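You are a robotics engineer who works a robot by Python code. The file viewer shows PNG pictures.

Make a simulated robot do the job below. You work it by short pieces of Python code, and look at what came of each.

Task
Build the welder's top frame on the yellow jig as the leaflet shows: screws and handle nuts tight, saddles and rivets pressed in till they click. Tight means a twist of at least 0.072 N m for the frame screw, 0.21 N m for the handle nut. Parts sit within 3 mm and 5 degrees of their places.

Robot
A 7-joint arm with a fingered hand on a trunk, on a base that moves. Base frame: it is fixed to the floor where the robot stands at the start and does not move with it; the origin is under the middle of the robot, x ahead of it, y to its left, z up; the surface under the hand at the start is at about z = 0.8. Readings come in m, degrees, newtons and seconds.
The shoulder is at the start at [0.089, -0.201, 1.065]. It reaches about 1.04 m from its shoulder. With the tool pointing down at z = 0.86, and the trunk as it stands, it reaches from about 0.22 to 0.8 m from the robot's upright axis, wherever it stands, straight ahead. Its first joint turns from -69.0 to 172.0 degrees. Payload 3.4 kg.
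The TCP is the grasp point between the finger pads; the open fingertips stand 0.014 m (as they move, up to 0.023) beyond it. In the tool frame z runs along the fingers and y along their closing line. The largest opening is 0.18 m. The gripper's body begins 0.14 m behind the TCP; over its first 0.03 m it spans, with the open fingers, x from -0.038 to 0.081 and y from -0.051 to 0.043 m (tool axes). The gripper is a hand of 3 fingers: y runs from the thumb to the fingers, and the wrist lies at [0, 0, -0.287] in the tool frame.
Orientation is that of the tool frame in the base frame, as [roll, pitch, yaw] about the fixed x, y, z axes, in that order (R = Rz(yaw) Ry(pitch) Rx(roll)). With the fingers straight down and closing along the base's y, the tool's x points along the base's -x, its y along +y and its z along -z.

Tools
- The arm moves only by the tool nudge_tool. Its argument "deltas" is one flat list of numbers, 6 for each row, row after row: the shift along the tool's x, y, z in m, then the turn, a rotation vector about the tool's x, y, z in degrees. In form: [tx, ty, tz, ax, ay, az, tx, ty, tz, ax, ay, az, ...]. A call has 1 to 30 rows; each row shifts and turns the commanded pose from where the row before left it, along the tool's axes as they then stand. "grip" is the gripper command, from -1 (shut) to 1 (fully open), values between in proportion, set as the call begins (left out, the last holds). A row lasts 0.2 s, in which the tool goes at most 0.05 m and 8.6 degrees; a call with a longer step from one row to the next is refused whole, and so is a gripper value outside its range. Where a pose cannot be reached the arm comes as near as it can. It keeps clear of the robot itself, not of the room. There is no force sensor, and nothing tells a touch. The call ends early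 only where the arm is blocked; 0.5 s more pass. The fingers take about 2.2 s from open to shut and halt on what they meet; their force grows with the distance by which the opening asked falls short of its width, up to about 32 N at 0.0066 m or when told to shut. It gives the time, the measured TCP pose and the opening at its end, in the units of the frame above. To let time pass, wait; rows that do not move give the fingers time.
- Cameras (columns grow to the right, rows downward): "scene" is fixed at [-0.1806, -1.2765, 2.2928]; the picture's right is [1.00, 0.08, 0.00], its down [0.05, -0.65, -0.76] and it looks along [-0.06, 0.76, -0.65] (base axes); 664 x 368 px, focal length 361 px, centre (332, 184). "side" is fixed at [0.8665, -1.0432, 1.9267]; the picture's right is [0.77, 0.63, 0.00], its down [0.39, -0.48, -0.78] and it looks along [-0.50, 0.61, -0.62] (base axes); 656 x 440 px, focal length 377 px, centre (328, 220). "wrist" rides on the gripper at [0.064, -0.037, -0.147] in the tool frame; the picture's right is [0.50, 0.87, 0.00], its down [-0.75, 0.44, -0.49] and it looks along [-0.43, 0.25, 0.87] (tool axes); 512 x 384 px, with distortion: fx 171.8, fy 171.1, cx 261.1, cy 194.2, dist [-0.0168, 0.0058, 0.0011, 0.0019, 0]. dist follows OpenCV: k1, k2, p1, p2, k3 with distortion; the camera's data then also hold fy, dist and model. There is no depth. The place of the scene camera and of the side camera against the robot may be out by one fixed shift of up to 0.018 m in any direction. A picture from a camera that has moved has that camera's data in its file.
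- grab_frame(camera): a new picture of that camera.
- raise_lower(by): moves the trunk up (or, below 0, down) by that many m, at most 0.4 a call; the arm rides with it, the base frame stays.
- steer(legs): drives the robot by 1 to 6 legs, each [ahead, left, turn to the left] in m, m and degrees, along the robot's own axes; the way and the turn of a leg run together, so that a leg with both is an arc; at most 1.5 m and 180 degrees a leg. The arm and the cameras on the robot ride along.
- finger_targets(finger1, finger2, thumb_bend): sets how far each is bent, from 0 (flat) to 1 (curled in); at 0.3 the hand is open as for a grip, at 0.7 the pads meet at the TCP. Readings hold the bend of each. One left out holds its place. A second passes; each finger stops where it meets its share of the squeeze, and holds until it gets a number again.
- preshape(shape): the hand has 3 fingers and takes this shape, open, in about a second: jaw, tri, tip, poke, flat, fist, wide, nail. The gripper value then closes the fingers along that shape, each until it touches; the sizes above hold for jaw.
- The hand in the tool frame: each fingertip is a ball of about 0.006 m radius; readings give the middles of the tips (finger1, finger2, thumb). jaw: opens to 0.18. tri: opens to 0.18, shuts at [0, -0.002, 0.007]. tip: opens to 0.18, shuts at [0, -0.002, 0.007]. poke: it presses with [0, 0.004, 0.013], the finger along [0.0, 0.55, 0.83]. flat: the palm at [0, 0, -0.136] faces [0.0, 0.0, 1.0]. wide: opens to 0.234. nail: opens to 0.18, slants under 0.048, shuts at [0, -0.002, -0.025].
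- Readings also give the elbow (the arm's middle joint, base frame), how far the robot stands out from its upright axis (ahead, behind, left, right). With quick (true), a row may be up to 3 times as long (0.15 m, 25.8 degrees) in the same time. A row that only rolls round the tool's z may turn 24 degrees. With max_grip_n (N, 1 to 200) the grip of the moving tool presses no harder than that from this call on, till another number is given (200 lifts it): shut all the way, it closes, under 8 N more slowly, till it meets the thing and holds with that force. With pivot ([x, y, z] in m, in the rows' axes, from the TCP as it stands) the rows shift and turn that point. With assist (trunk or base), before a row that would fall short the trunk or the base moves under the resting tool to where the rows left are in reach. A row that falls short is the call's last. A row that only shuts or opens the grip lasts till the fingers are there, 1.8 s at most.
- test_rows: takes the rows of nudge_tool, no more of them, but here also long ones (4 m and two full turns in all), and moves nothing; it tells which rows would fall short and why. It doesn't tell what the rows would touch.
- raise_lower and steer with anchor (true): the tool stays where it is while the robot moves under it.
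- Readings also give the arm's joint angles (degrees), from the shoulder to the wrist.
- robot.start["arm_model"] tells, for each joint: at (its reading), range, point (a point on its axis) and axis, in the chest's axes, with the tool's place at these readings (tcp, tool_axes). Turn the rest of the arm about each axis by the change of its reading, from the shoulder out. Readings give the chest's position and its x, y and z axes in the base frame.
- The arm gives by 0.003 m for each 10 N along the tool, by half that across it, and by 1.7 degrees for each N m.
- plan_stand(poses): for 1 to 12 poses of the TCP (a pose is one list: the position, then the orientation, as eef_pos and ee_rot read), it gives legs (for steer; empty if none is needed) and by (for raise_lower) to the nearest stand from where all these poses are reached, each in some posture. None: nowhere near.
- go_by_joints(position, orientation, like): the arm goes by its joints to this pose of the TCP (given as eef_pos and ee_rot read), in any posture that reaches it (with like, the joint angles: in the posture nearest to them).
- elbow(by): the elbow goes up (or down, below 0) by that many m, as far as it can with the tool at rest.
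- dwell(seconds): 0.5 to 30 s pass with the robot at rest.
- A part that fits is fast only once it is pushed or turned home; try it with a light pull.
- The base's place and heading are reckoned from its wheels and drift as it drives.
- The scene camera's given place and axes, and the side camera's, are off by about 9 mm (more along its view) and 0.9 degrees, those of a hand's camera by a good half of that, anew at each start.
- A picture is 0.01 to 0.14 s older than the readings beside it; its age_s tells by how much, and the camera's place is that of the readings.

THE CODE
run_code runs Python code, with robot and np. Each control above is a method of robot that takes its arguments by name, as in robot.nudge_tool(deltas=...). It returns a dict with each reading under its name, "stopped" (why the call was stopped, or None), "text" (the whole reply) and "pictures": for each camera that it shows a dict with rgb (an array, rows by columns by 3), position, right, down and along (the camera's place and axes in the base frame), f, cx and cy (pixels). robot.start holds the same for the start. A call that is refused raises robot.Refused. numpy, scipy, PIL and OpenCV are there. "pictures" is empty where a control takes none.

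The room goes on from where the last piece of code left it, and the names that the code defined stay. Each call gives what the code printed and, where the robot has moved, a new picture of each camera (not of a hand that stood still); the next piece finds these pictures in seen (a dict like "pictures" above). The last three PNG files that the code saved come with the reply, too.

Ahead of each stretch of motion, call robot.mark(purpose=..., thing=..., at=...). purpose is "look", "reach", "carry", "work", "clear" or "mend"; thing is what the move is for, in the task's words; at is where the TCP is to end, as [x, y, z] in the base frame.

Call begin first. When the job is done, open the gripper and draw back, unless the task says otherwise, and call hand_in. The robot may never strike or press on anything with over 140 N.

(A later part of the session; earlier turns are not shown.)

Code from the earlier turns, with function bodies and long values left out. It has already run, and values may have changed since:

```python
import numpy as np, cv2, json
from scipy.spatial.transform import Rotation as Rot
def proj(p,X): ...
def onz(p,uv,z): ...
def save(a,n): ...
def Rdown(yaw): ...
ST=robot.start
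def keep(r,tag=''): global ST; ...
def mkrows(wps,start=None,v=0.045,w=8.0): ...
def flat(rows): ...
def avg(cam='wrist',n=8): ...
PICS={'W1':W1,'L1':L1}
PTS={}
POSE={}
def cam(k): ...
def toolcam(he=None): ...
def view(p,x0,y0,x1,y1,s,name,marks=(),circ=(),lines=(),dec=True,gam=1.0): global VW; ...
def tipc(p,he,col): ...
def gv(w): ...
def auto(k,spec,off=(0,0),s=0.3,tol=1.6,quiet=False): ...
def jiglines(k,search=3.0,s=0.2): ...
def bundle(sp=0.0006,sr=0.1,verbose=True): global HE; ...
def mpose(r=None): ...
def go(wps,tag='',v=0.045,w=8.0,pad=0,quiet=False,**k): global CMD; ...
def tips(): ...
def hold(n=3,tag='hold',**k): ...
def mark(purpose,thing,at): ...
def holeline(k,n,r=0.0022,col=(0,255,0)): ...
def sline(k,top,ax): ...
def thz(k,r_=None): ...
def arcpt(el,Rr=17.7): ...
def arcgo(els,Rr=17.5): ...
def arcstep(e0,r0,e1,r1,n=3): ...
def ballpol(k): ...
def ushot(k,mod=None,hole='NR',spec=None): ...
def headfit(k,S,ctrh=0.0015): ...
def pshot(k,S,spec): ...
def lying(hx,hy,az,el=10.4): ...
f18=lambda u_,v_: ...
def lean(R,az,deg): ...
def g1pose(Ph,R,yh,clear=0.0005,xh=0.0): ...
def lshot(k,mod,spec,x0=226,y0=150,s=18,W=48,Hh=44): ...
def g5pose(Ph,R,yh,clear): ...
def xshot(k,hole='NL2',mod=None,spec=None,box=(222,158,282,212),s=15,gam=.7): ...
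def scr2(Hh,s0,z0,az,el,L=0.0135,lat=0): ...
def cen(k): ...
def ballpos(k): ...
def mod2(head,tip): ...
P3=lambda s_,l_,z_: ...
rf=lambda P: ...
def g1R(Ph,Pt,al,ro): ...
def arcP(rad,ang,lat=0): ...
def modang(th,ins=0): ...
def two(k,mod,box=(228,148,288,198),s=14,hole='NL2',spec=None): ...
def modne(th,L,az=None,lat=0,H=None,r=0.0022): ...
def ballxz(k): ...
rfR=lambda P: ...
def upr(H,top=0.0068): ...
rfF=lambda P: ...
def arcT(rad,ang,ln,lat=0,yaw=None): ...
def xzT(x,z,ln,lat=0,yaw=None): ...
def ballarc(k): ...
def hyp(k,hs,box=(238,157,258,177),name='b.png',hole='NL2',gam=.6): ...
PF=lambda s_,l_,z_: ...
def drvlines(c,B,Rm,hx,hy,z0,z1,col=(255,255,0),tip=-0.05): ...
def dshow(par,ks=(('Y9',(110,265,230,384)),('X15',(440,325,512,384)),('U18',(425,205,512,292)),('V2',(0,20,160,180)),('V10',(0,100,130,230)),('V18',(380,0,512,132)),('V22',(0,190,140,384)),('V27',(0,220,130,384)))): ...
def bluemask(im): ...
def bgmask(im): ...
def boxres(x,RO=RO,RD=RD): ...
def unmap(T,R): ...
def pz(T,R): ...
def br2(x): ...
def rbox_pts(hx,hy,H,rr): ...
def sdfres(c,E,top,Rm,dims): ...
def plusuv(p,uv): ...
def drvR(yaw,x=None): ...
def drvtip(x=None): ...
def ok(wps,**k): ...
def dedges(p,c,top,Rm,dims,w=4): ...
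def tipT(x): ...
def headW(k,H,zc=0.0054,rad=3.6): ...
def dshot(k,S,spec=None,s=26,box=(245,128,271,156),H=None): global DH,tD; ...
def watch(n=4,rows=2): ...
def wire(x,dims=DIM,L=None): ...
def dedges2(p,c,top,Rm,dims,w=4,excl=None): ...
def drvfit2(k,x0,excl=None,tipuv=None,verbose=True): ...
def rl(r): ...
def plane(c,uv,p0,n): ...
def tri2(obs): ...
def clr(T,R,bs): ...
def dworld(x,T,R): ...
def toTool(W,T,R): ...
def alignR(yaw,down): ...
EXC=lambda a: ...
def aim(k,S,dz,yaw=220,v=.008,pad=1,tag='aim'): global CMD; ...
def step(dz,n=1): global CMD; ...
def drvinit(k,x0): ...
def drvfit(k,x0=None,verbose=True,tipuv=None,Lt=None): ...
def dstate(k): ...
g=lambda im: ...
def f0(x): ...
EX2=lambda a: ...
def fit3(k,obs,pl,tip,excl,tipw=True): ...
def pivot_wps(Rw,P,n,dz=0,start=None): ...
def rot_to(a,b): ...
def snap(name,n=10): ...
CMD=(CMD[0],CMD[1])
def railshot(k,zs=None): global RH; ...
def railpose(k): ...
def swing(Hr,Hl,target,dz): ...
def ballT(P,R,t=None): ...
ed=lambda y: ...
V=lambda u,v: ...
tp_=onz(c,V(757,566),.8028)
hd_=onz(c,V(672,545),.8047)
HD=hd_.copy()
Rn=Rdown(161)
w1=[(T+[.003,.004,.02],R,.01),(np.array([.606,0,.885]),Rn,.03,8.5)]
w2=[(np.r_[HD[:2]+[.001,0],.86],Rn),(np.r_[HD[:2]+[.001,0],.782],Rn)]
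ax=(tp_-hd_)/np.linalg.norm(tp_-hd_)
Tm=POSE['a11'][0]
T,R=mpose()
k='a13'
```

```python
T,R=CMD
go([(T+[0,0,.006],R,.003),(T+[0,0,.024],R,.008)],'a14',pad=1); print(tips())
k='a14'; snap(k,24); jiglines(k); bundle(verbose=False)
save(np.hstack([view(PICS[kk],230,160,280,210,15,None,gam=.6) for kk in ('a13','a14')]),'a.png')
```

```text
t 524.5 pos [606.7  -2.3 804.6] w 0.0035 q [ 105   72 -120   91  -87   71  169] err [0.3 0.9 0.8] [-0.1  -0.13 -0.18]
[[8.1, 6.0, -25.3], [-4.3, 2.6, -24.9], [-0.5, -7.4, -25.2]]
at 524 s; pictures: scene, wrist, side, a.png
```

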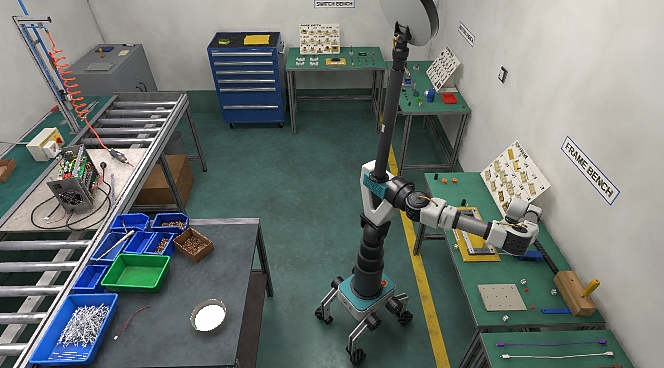

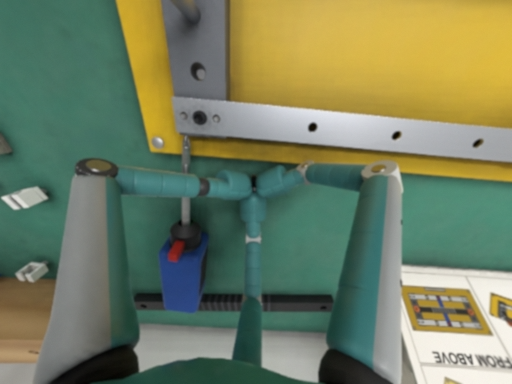

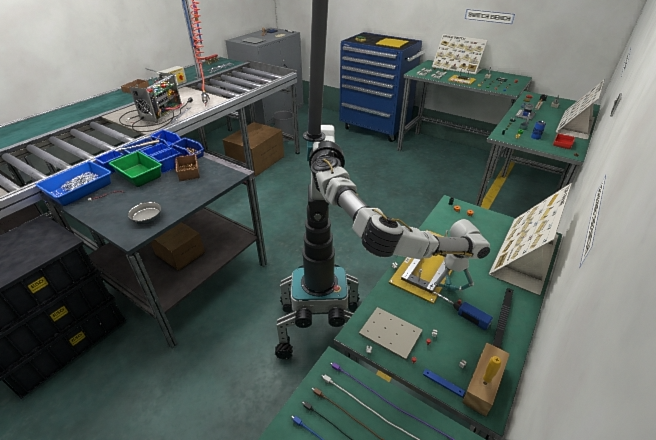

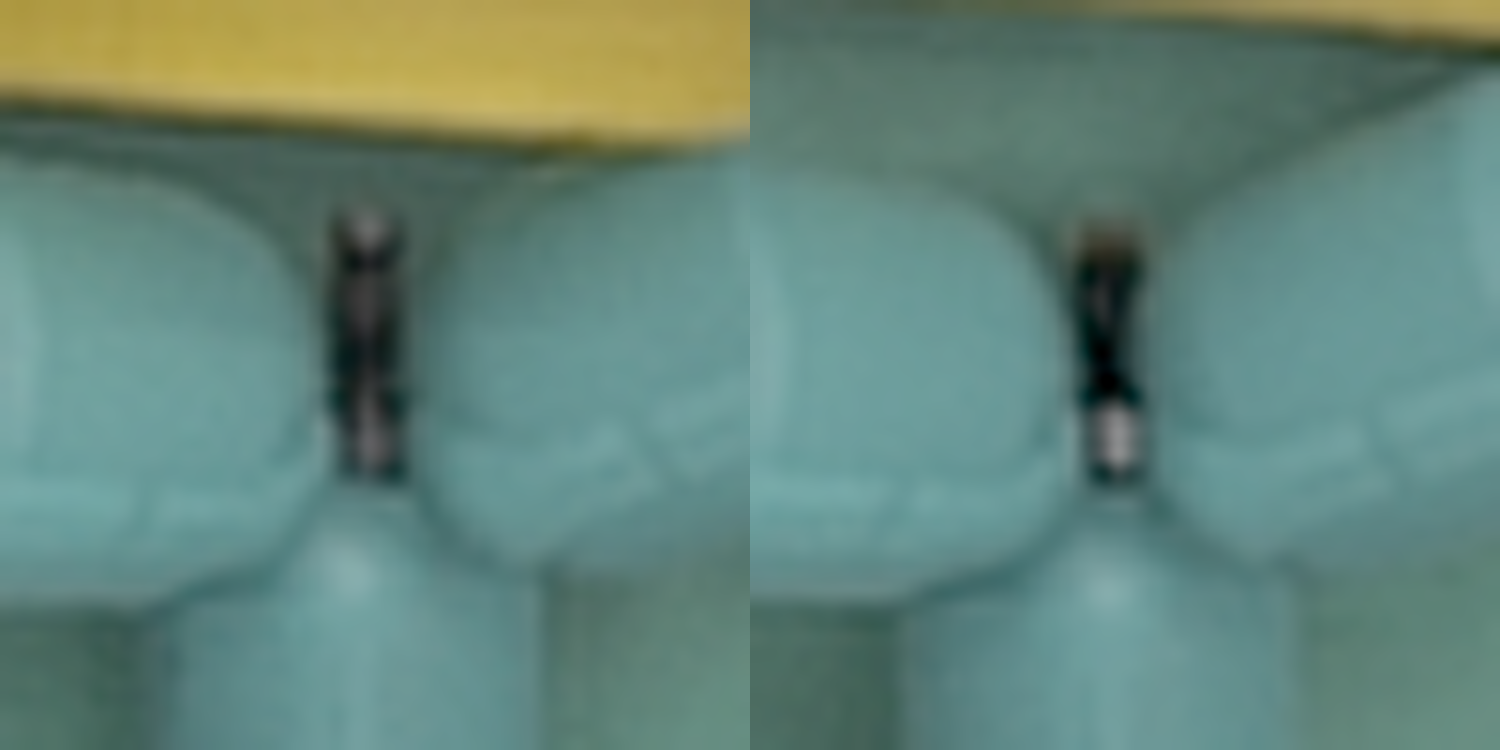

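```python
tc=toolcam(); tpT=onz(tc,np.array([253.5,175.0]),-.0206); hdT=onz(tc,np.array([254.0,188.7]),-.0260); print(np.round(tpT*1e3,1),np.round(hdT*1e3,1))
def nailclr(T,R,r0=8):
    K=np.array([[r0,-25],[r0+26,-49],[r0+71,-78],[37,-139]])*1e-3; S=np.linspace(PTS['Cstud'],PTS['Cstud']*[1,1,0]+[0,0,.828],40); o=[]
    for az in (30,150,270):
        e=np.array([np.cos(np.radians(az)),np.sin(np.radians(az)),0]); P=[e*r+[0,0,z] for r,z in K]; Q=np.vstack([np.linspace(P[i],P[i+1],25) for i in range(3)])@R.T+T
        o.append(round(float(np.linalg.norm(Q[:,None]-S[None],axis=2).min()*1e3-13),1))
    return o
sg=336; Rq=lean(Rdown(sg-30),sg,20); HN_=np.array([.4521,-.0586,.8302])
dv=np.array([np.cos(np.radians(sg)),np.sin(np.radians(sg)),0])
Tq=HN_+[0,0,.009]-dv*.003-Rq@tpT
T,R=CMD; wps=[(T+[0,0,.04],R,.012),(np.array([.54,.03,.875]),Rdown(230),.025,8),(np.array([.44,-.02,.875]),Rdown(sg-30),.025,8),(Tq+[0,0,.03],Rq,.015,5),(Tq,Rq,.008)]
rows,_=mkrows(wps); Tt,Rt=CMD; mn=[]
for r_ in rows:
    Tt=Tt+Rt@r_[:3]; Rt=Rt@Rot.from_rotvec(r_[3:],degrees=True).as_matrix(); mn.append(min(nailclr(Tt,Rt)))
print(mn,nailclr(Tq-[0,0,.009],Rq),ok(wps+[(Tq-[0,0,.012],Rq)]))
```

```text
[ 13.7  -5.9 -20.6] [  5.3  -0.6 -26. ]
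Traceback (most recent call last):
  File "code336", line 15, in <module>
    print(mn,nailclr(Tq-[0,0,.009],Rq),ok(wps+[(Tq-[0,0,.012],Rq)]))
                                       ~~^^^^^^^^^^^^^^^^^^^^^^^^^^
  File "code270", line 2, in ok
    rows,_=mkrows(wps,v=1,w=180); t=robot.test_rows(deltas=flat(rows))['text'].split('\n')[0]
                                    ~~~~~~~~~~~~~~~^^^^^^^^^^^^^^^^^^^
Refused: deltas must be a list of 6 to 180 entries
at 524 s; pictures: none, as the robot has not moved
```

```python
def ok(wps,**k):
    rows,_=mkrows([w[:2] for w in wps],v=1,w=180); t=robot.test_rows(deltas=flat(rows))['text'].split('\n')[0]
    if not t.startswith('every'): print('NOT OK:',t); return False
    return True
print(min(mn),nailclr(Tq-[0,0,.009],Rq))
assert ok(wps+[(Tq-[0,0,.012],Rq)]) and min(mn)>8
mark('mend','frame screw',Tq-[0,0,.009])
go(wps,'a15',pad=1); print(tips())
NSP=[('Fm2',0.002,-1,[0,0,1]),('Fl2',0.002,-1,[0,0,1])]
k='a15'; snap(k,32); auto(k,NSP); print(jiglines(k)); bundle(verbose=[k]); T,R=POSE[k]; c=cam(k); print('tip-hole',np.round((T+R@tpT-HN_)*1e3,1))
save(np.hstack([view(PICS[k],190,110,320,240,6,None,gam=.7),view(PICS[k],235,152,275,191,20,None,gam=.7,marks=[(proj(tc,tpT),(255,0,0)),(proj(c,HN_),(0,255,0))],lines=holeline(k,'NR2'))]),'a.png')
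```

```text
17.8 [49.9, 58.8, 17.8]
t 531.9 pos [431.8 -45.8 824.7] w 0.0029 q [ 104   91 -119  112  -77   74   22] err [ 0.9  1.5 -0.2] [-0.04 -0.37  0.02]
[[8.7, 6.9, -25.4], [-4.3, 2.6, -24.9], [-0.5, -7.4, -25.2]]
Fm2 [1.9 0.6] X; Fl2 [1.6 0.3] X; 
JcLf-JcRf:10 JcRf-JcRn:46 JcRn-JcLn:21 
HE [ 0.94  9.38 -4.95] [ 0.264 -0.265  0.03 ] cost 622.7 2598 ('B', [-0.2, 6.4, 0.2], [0.03, -0.07, 0.12])
a15 n 0 rms 0.00 d [-0.  -0.1  0.7] [ 0.03 -0.01  0.06] sd [0.2 0.1 0.3] [] lines [[0.0, -0.0], [-0.1, 0.1], [0.1, 0.0]]
tip-hole [-2.4  1.8 10. ]
at 532 s; pictures: scene, wrist, side, a.png
```

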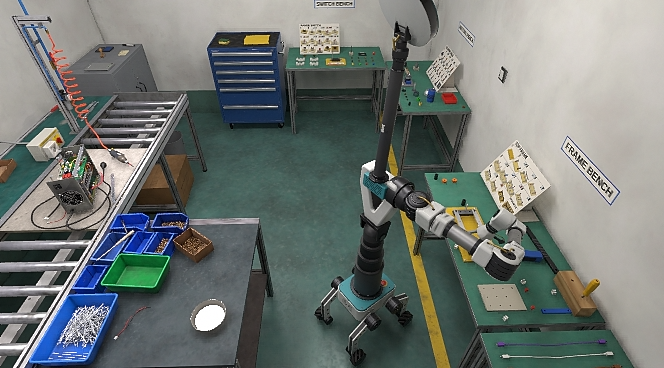

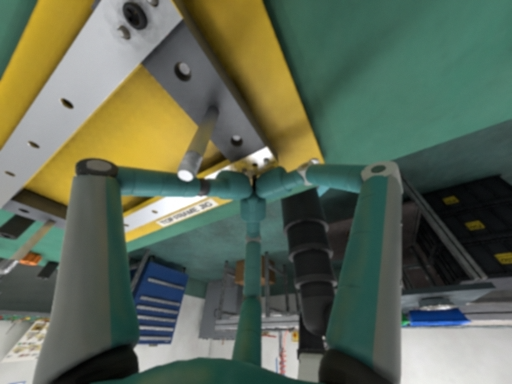

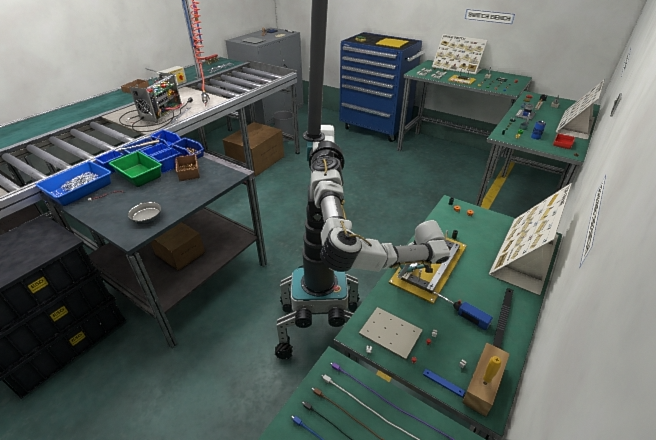

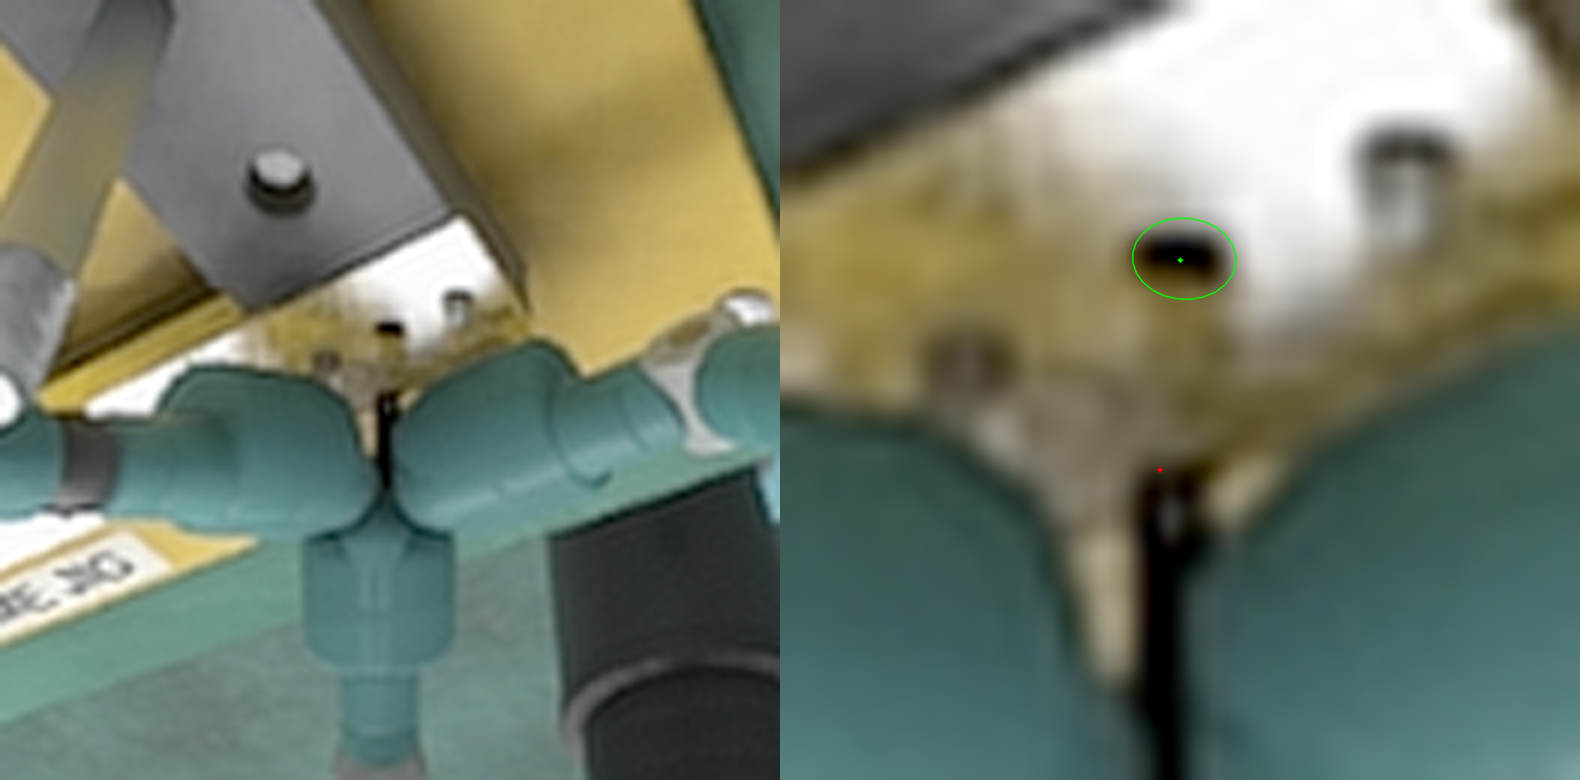

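```python
tpT=onz(tc,np.array([254.0,175.4]),-.0206)
def nshot(k,mod=None):
    snap(k,32); jiglines(k); bundle(verbose=False); T,R=POSE[k]; c=cam(k); d=T+R@tpT-HN_
    print(k,'tip-hole along,lat,up',np.round(np.array([d@dv,d@np.cross([0,0,1],dv),d[2]])*1e3,1),'pose-cmd',np.round((T-CMD[0])*1e3,1),tips())
    save(np.hstack([view(PICS[k],236,160,272,200,22,None,gam=.7,marks=[(proj(tc,tpT),(255,0,0)),(proj(c,HN_),(0,255,0))],lines=holeline(k,'NR2')+(sline(k,*mod) if mod else [])),view(PICS[k],236,160,272,200,22,None,gam=.6)]),'a.png')
def tipto(k,along,up,v=.003,R=None,pad=1,lat=0):
    T,Rm=POSE[k]; off=T-CMD[0]; dR=CMD[1]@Rm.T; R=Rm if R is None else R
    return go([(HN_+dv*along+np.cross([0,0,1],dv)*lat+[0,0,up]-R@tpT-off,dR@R,v,3)],'n',pad=pad)
tipto('a15',-.0012,.0032)
nshot('a16')
```

```text
t 532.8 pos [433.8 -45.9 819.5] w 0.0029 q [ 103   90 -119  111  -77   73   22] err [1.1 2.4 1.5] [-0.04 -0.37  0.02]
a16 tip-hole along,lat,up [-1.6  1.   4.2] pose-cmd [0.4 1.6 1.8] [[8.7, 6.9, -25.4], [-4.3, 2.6, -24.9], [-0.5, -7.4, -25.2]]
at 533 s; pictures: scene, wrist, side, a.png
```

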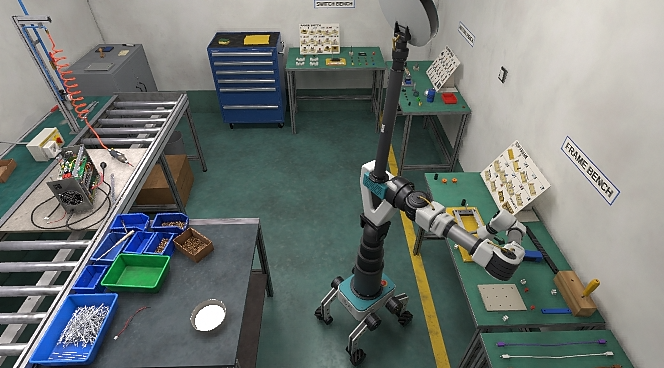

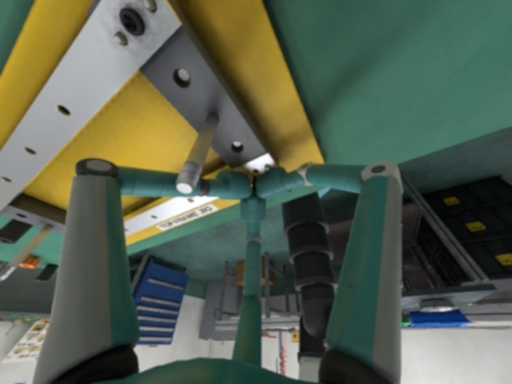

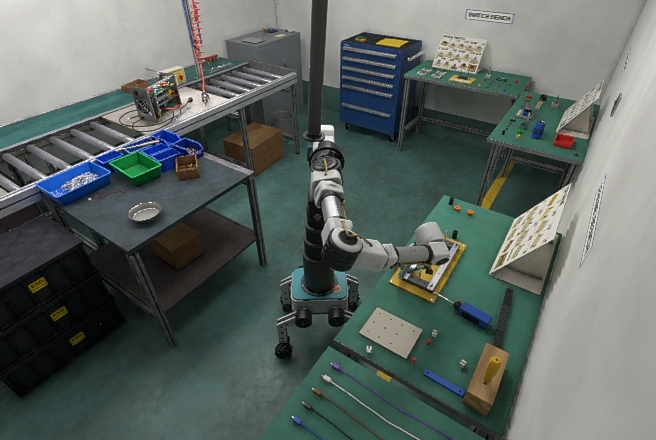

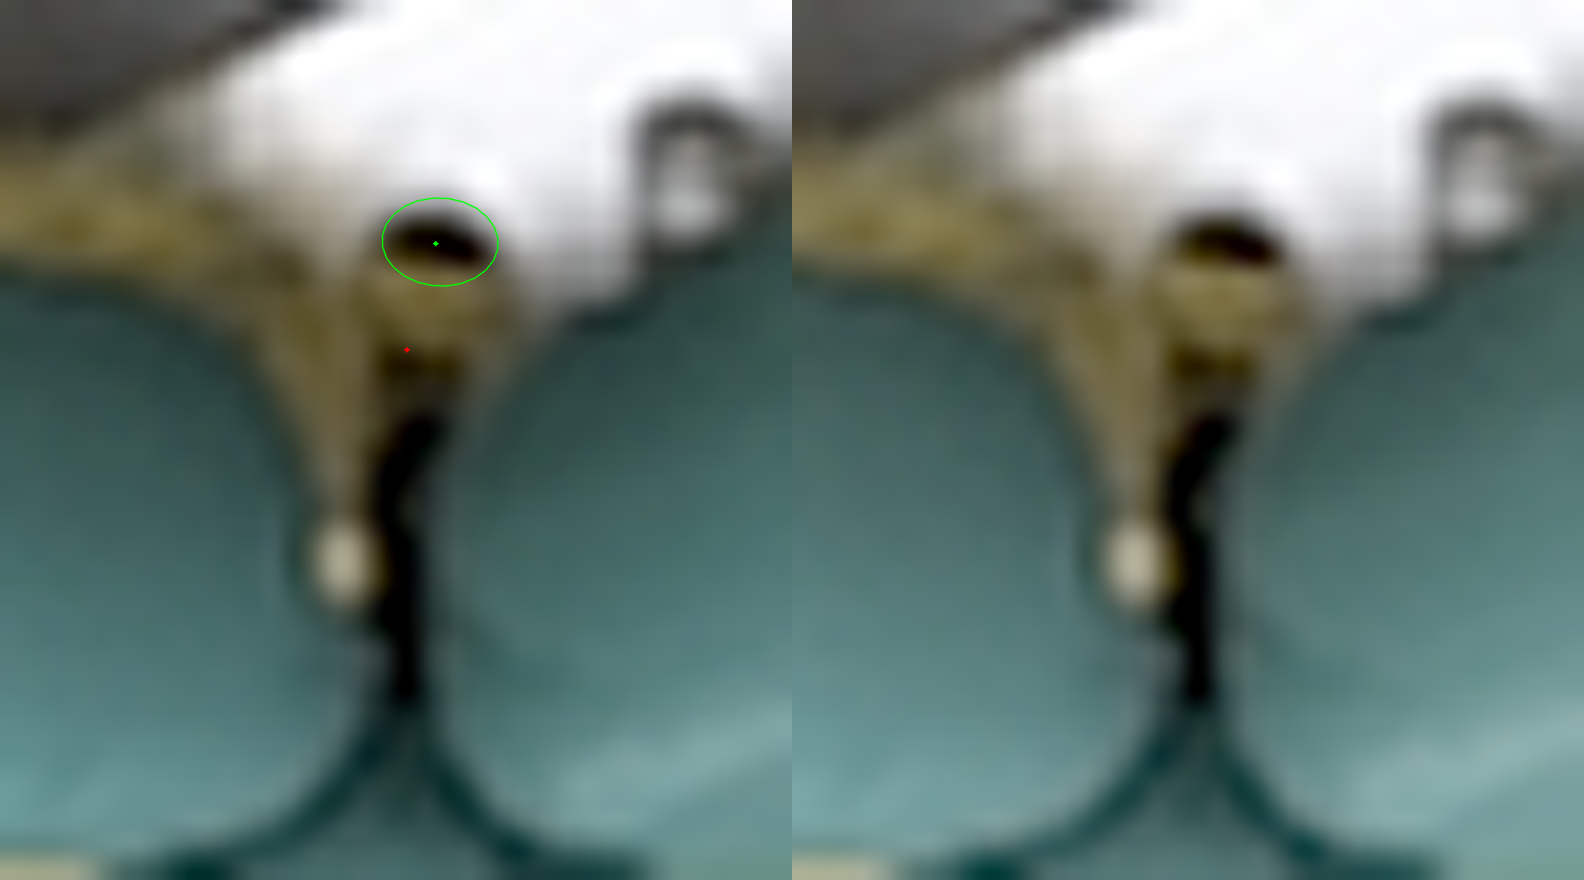

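```python
tpT=onz(tc,np.array([254.6,175.5]),-.0206); HN_=HN_-dv*.0006
tipto('a16',0.0,.0002,v=.002)
nshot('a17')
```

```text
t 533.9 pos [434.7 -48.2 817.6] w 0.0031 q [ 103   90 -119  111  -77   73   22] err [1.2 1.1 3.5] [-0.02 -0.58 -0.04]
a17 tip-hole along,lat,up [ 1.  -0.1  1.6] pose-cmd [1.3 1.1 3.2] [[8.7, 6.9, -25.4], [-3.5, 2.7, -26.6], [-0.1, -6.5, -25.2]]
at 534 s; pictures: scene, wrist, side, a.png
```

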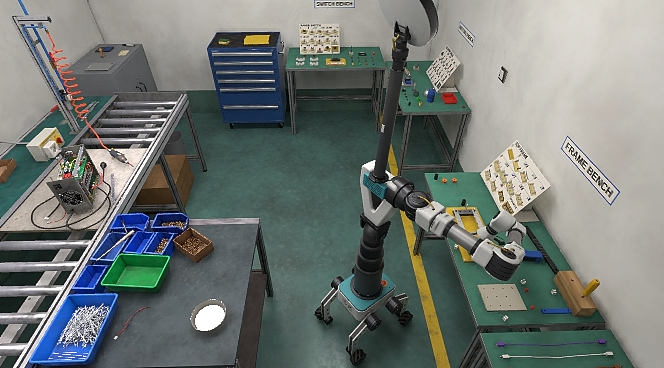

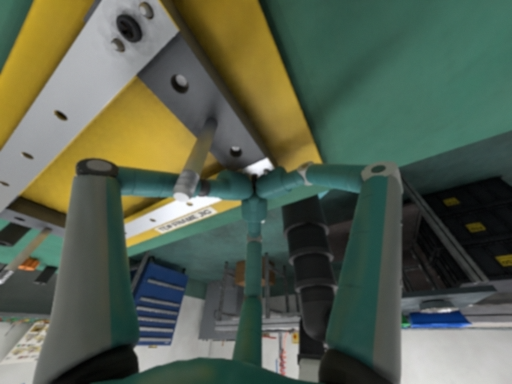

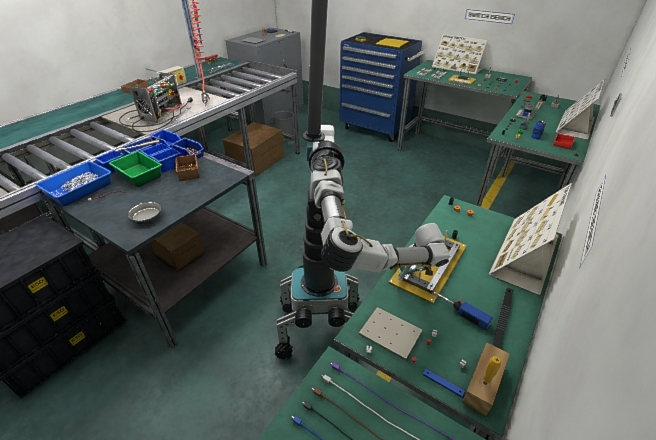

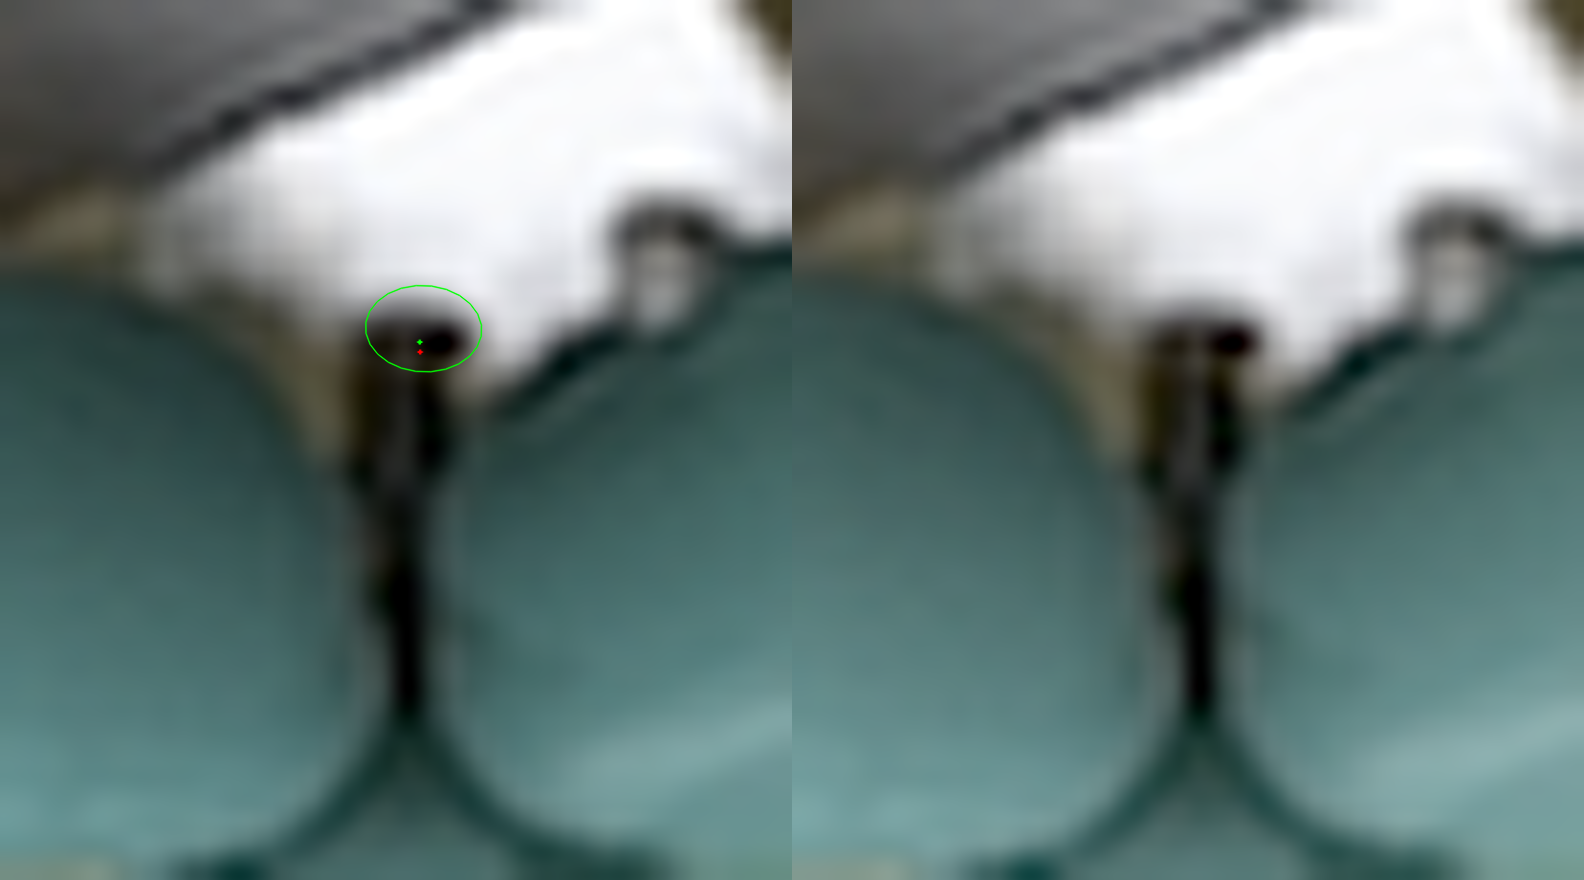

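```python
T,R=POSE['a17']
tp3=np.array(ST['fingertips'])@R.T+T; print(np.round((tp3-HN_)*1e3,1),np.round((T+R@hdT-HN_)*1e3,1))
for az,r0,nm in [(30,10.5,'f1'),(270,6.8,'th')]:
    e=np.array([np.cos(np.radians(az)),np.sin(np.radians(az)),0]); Q=np.linspace(e*r0*1e-3+[0,0,-.0253],e*(r0+26)*1e-3+[0,0,-.049],15)@R.T+T
    for dn in ('Cni','Cno'):
        d=np.linalg.norm(Q-PTS[dn],axis=1); print(nm,dn,np.round(d.min()*1e3,1),d.argmin(),'height',np.round((Q[:,2]-.8302)[[0,3,6]]*1e3,1))
sd=avg('side',16); save(view(sd,395,250,440,295,20,None,dec=False),'b.png')
```

```text
[[ -9.7  -4.3   9.6]
 [-12.6   7.7  13.6]
 [ -4.   10.7   9.7]] [-5.5  2.8  9.9]
f1 Cni 17.5 0 height [ 9.1 12.9 16.8]
f1 Cno 12.7 2 height [ 9.1 12.9 16.8]
th Cni 7.2 0 height [ 9.8 13.6 17.5]
th Cno 23.3 0 height [ 9.8 13.6 17.5]
at 534 s; pictures: b.png
```

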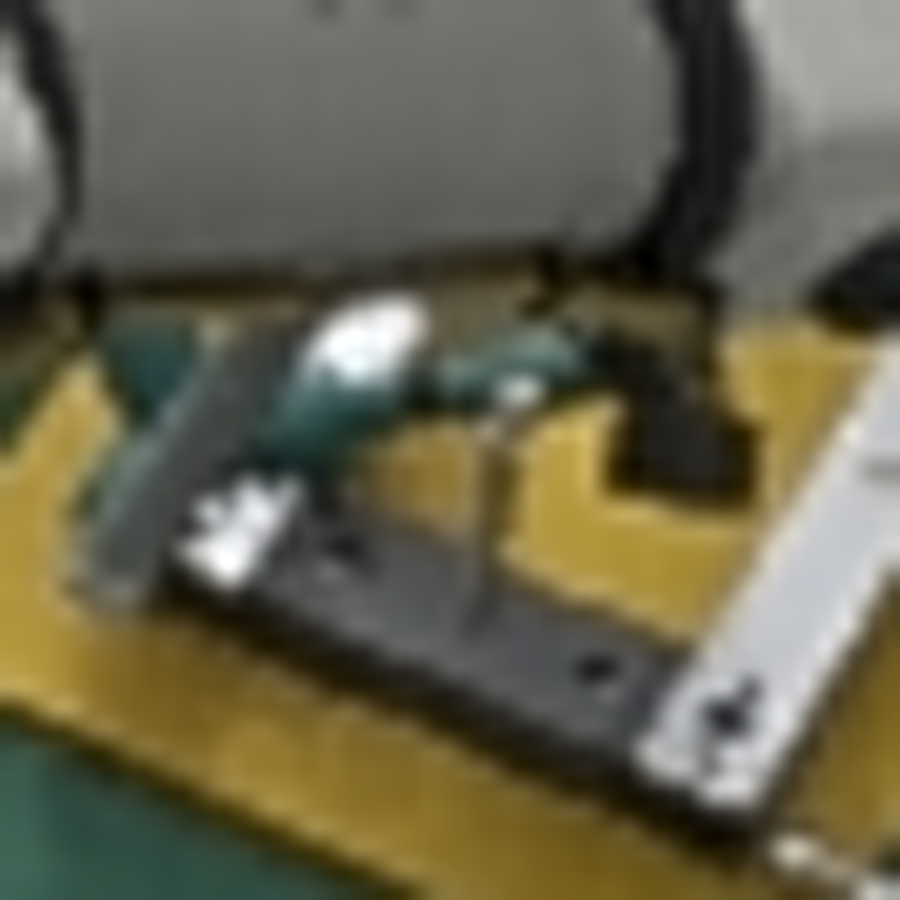

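```python
T,R=POSE['a17']; off=T-CMD[0]
Rr=Rot.from_rotvec(dv*np.radians(11)).as_matrix()
thb=T+R@np.array(ST['fingertips'][2]); tipW=T+R@tpT; print('thumb after',np.round((Rr@(thb-tipW)+tipW-HN_)*1e3,1))
axS=(R@(tpT-np.array([.0035,-.0005,-.0226]))); axS/=np.linalg.norm(axS); Rr=Rot.from_rotvec(axS*np.radians(13)).as_matrix(); print(axS,np.round((Rr@(thb-tipW)+tipW-HN_)*1e3,1),nailclr(tipW+Rr@(T-tipW),Rr@R))
wps=pivot_wps(Rr,tipW-off,4); wps=[(w[0]-dv*.0006*(i+1)/4,w[1]) for i,w in enumerate(wps)]
go(wps,'n',pad=1)
nshot('a18')
```

```text
thumb after [-4.7  9.2 11.2]
[ 0.74226064 -0.45359746 -0.49325296] [-3.7  9.8 11.1] [48.6, 55.1, 5.5]
t 535.2 pos [436.7 -44.  817.9] w 0.0035 q [ 103  100 -119  117  -80   63   22] err [0.8 0.8 3.3] [-0.42 -0.32  0.07]
a18 tip-hole along,lat,up [ 0.7 -0.7  1.5] pose-cmd [1.3 0.3 3. ] [[8.5, 6.0, -26.0], [-3.5, 2.7, -26.6], [1.1, -6.9, -25.4]]
at 535 s; pictures: scene, wrist, side, a.png
```

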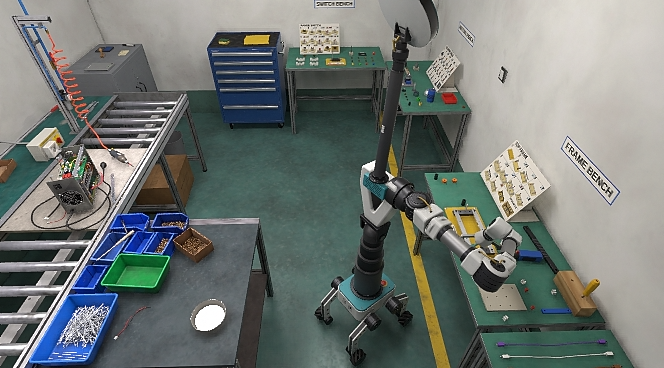

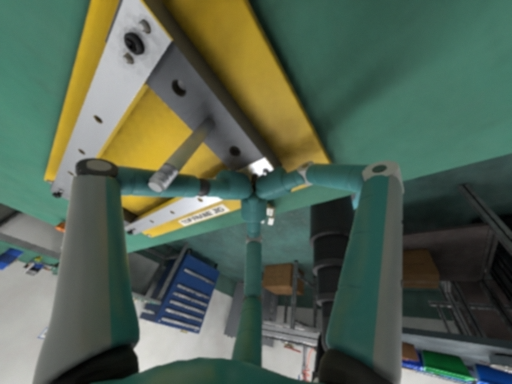

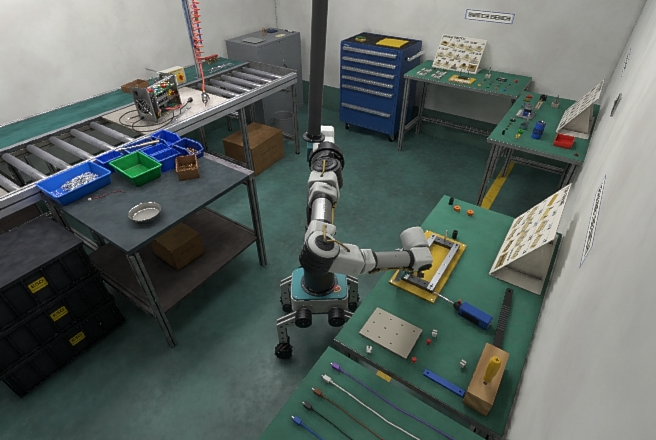

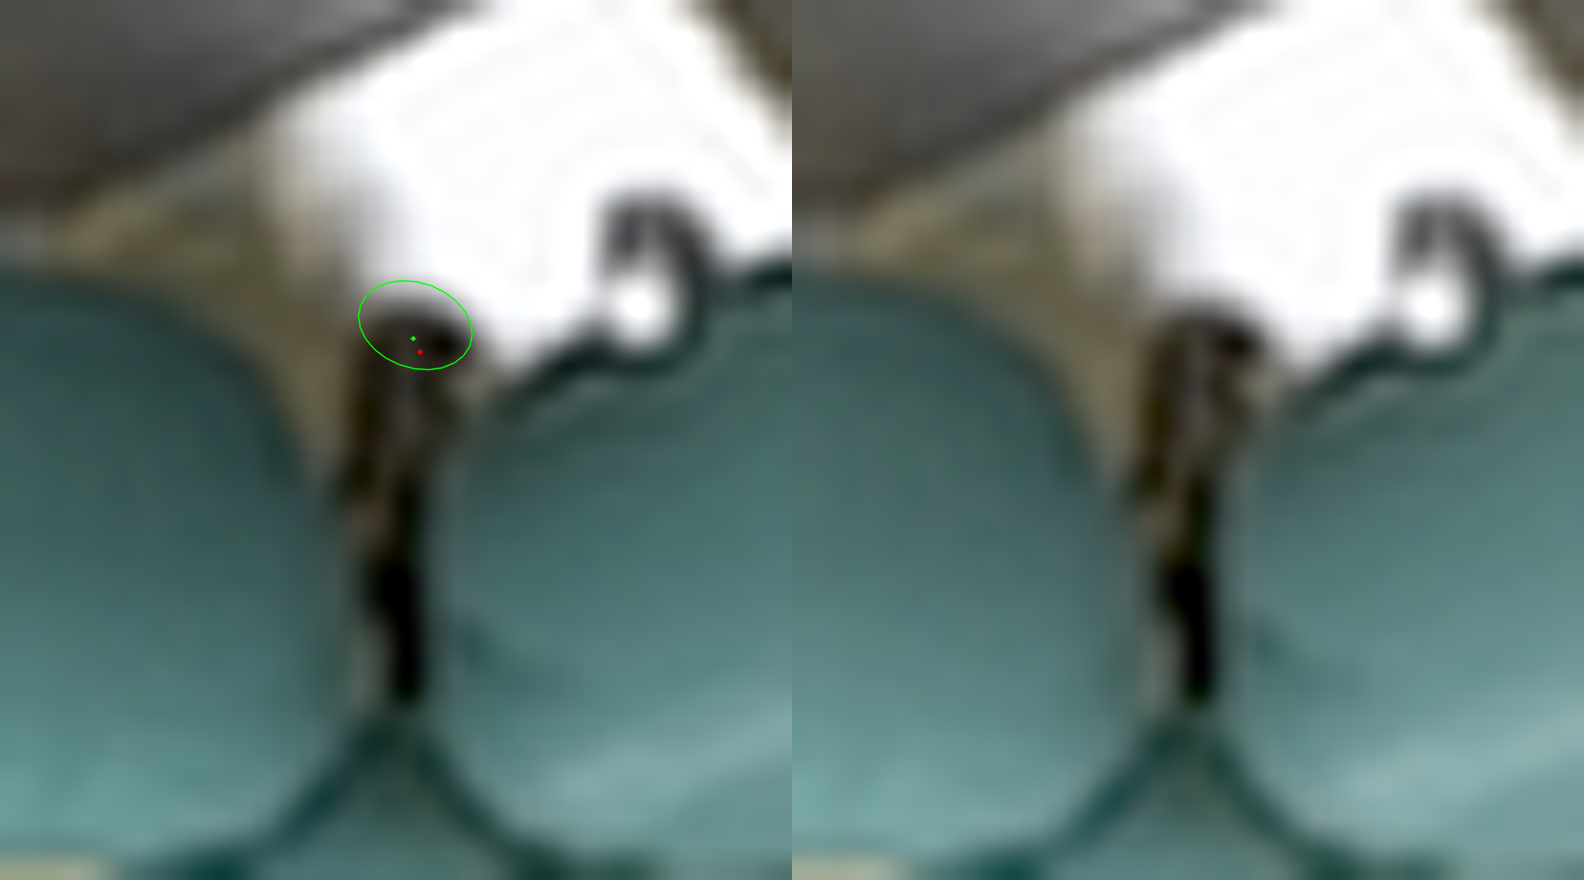

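```python
T,R=CMD
go([(T+[0,0,-.0015]-dv*.0003+np.cross([0,0,1],dv)*.0003,R)],'n',pad=1)
nshot('a19')
```

```text
t 535.8 pos [436.7 -44.  817.3] w 0.0042 q [ 103  100 -119  117  -80   63   22] err [0.9 0.4 4.3] [-0.24 -0.43 -0.11]
a19 tip-hole along,lat,up [ 0.8 -0.7  1.1] pose-cmd [ 1.5 -0.1  4.1] [[7.7, 6.4, -26.2], [-3.5, 2.7, -26.6], [1.1, -6.9, -25.4]]
at 536 s; pictures: scene, wrist, side, a.png
```

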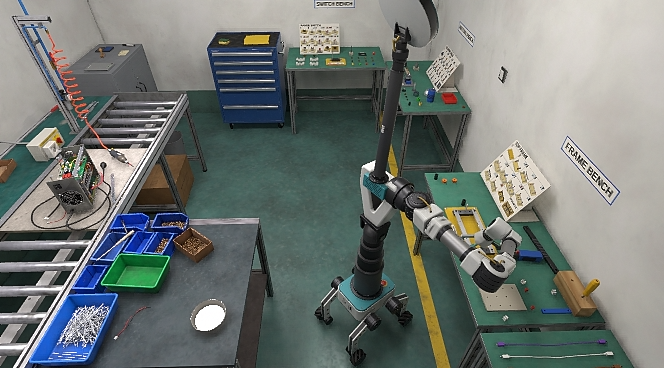

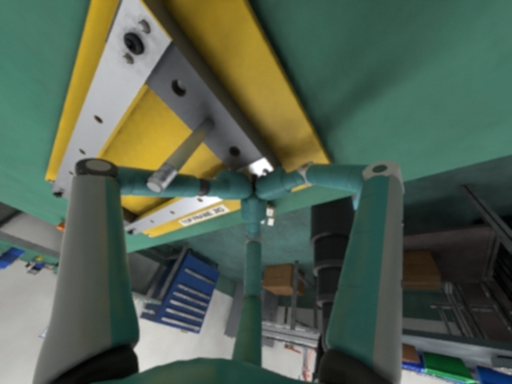

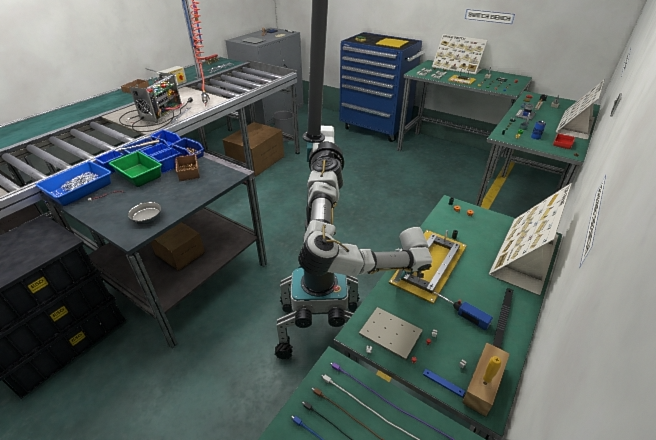

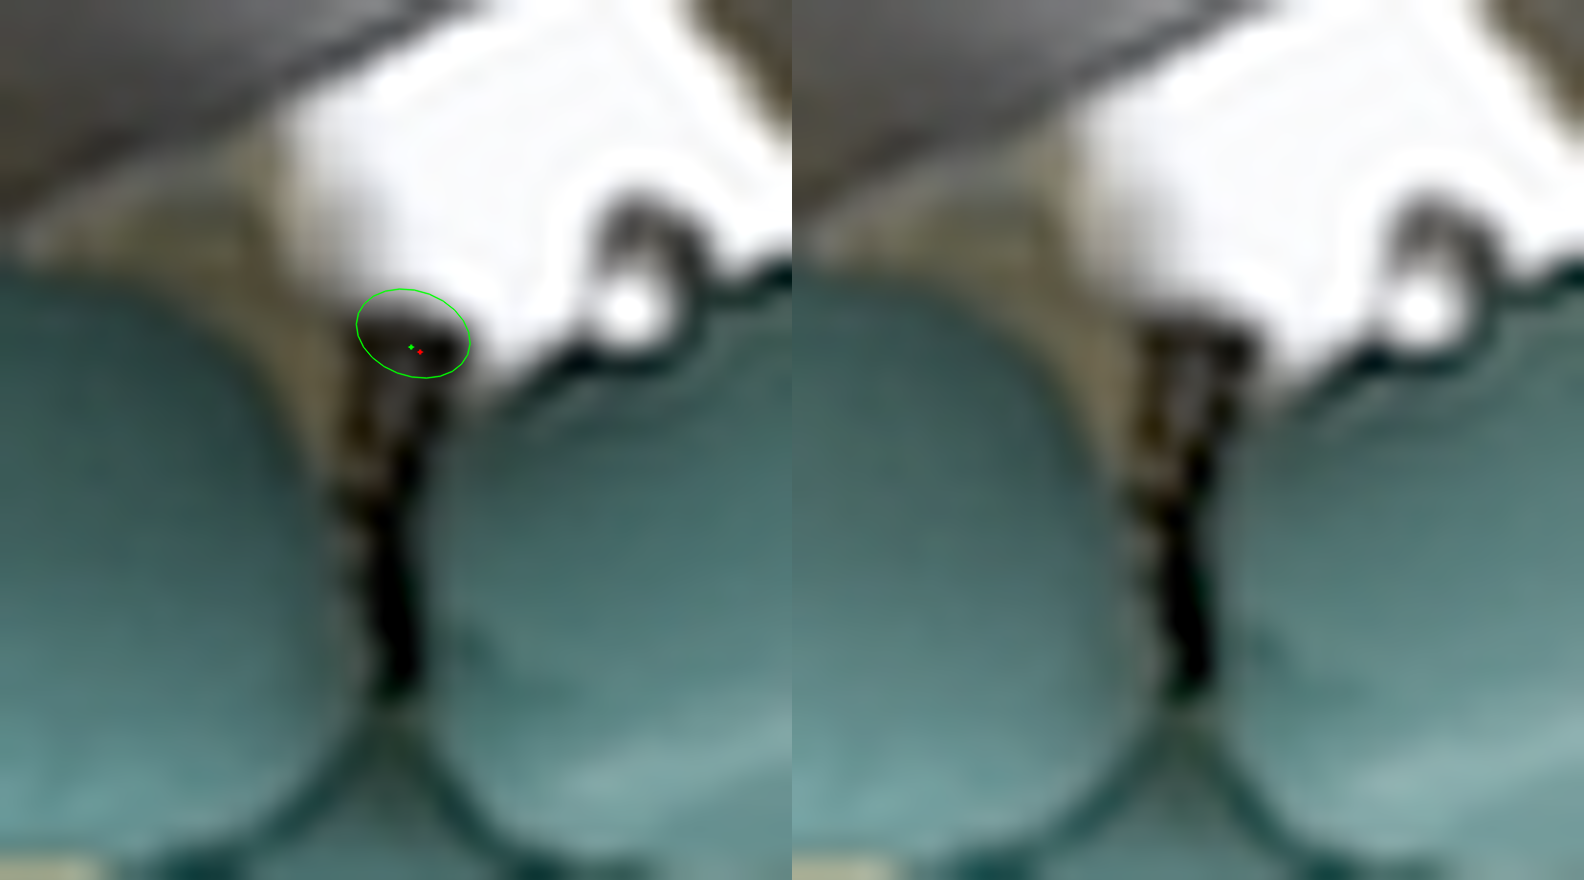

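```python
T,R=CMD
go([(T+dv*.002+[0,0,.0005],R,.001)],'n',pad=1)
nshot('a20')
```

```text
t 536.7 pos [438.7 -43.7 816.5] w 0.0042 q [ 103  100 -119  117  -80   63   21] err [1.1 1.5 3. ] [-0.24 -0.43 -0.11]
a20 tip-hole along,lat,up [ 1.7 -0.4  0.8] pose-cmd [0.6 0.7 3.4] [[6.9, 7.1, -27.3], [-4.4, 2.8, -25.3], [-0.3, -6.7, -26.1]]
at 537 s; pictures: scene, wrist, side, a.png
```

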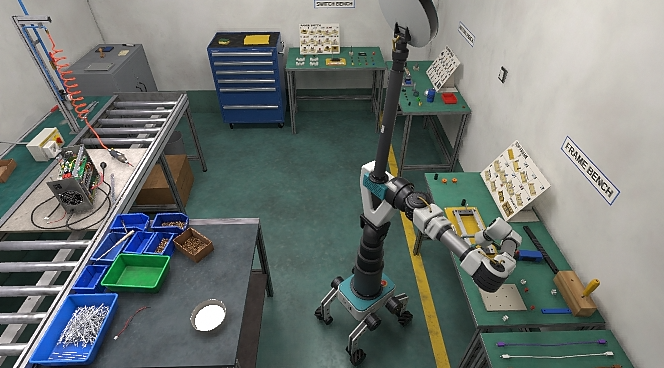

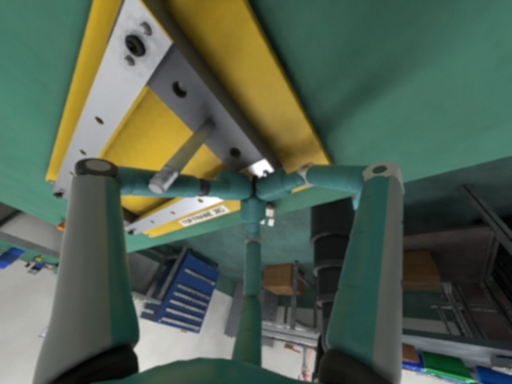

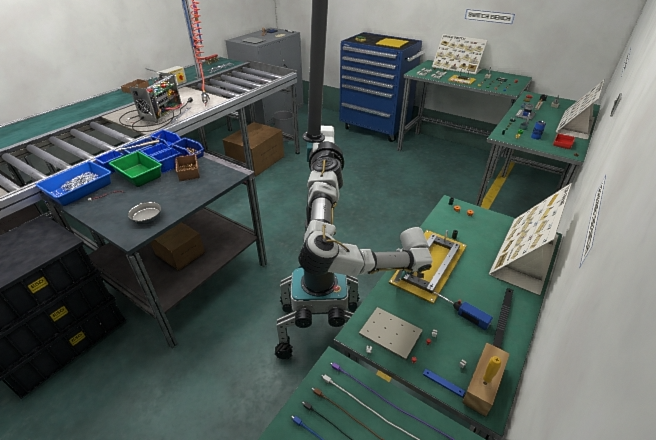

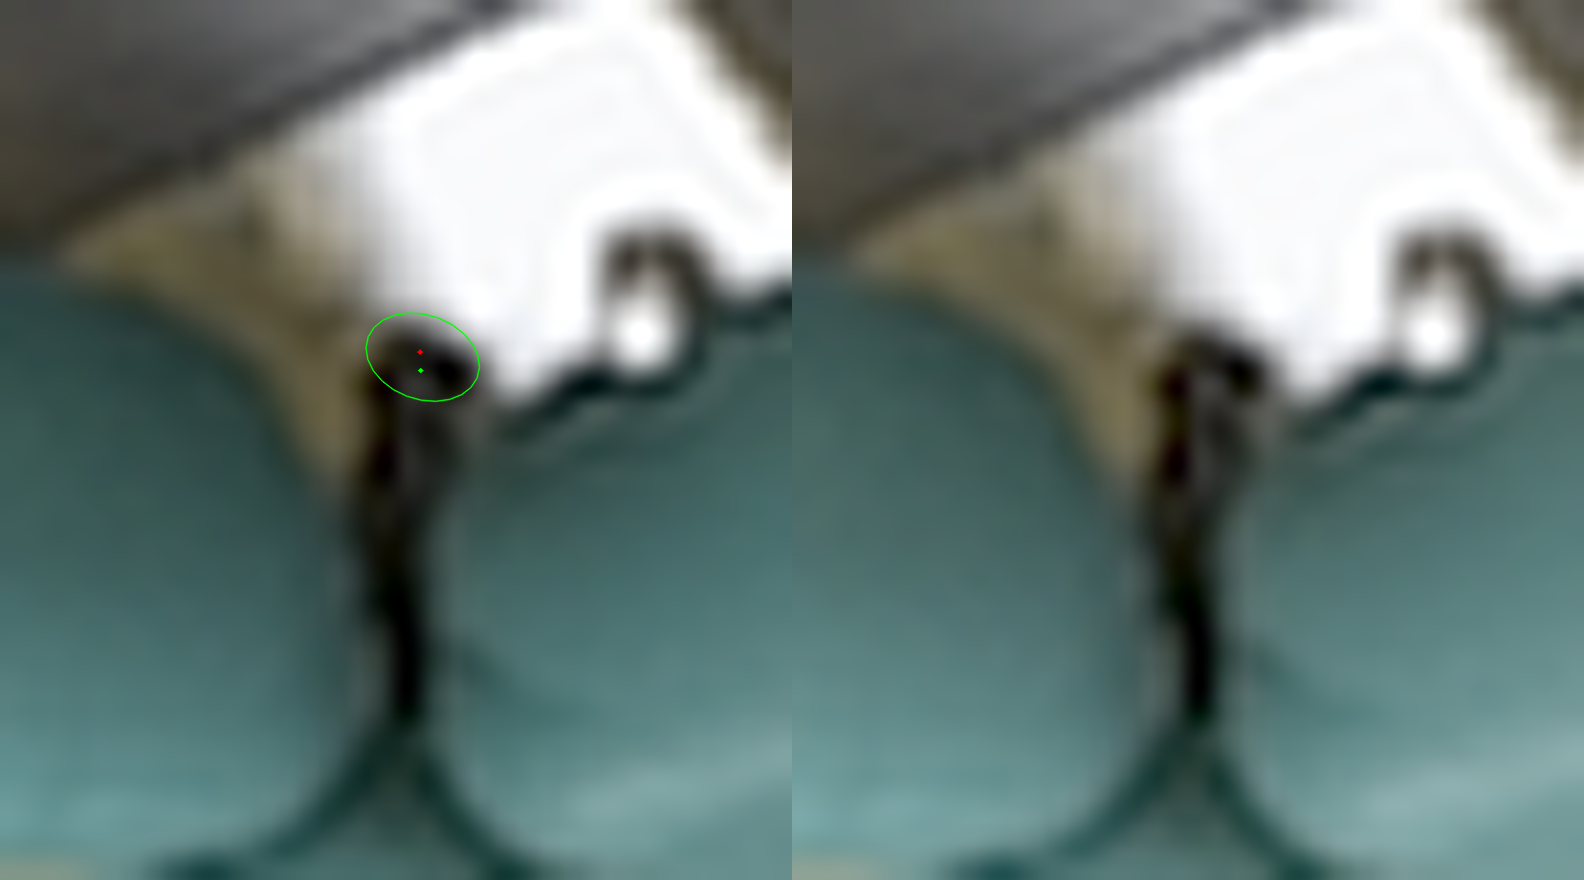

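```python
UP=np.array([0,0,1.])
def arcstep(k,th0,th1,pre,roll=0,dgam=0,n=3,L=.012,extra=0):
    T,R=POSE[k]; off=T-CMD[0]; Hd=lambda th:HN_+L*(-dv*np.cos(np.radians(th))+UP*np.sin(np.radians(th)))
    a=(HN_-Hd(th0))/L; Rw=Rot.from_rotvec(a*np.radians(roll)).as_matrix()@Rot.from_rotvec(np.cross(UP,dv)*np.radians(dgam)).as_matrix()
    w=pivot_wps(Rw,Hd(th0)-off,n); out=[]
    for i,(T_,R_) in enumerate(w):
        s=(i+1)/n; th=th0+(th1-th0)*s; out.append((T_+Hd(th)-Hd(th0)+(HN_-Hd(th))/L*pre*min(1,2*s)+UP*extra*s,R_))
    print('stud',nailclr(out[-1][0]+off,out[-1][1]))
    return go(out,'n',pad=1)
mark('mend','frame screw',CMD[0]+dv*.01+UP*.006)
arcstep('a20',30,50,.0008,roll=-7,n=4,extra=.001)
nshot('a21')
```

```text
stud [44.8, 51.5, 8.4]
t 538.3 pos [439.1 -47.4 818.3] w 0.0033 q [ 102   95 -118  114  -79   69   22] err [-0.   1.3  1.9] [-0.24 -0.32 -0.08]
a21 tip-hole along,lat,up [5.  0.1 2.9] pose-cmd [0.9 1.  1.8] [[6.6, 7.3, -25.0], [-4.4, 2.8, -25.3], [-0.3, -6.7, -26.1]]
at 538 s; pictures: scene, wrist, side, a.png
```

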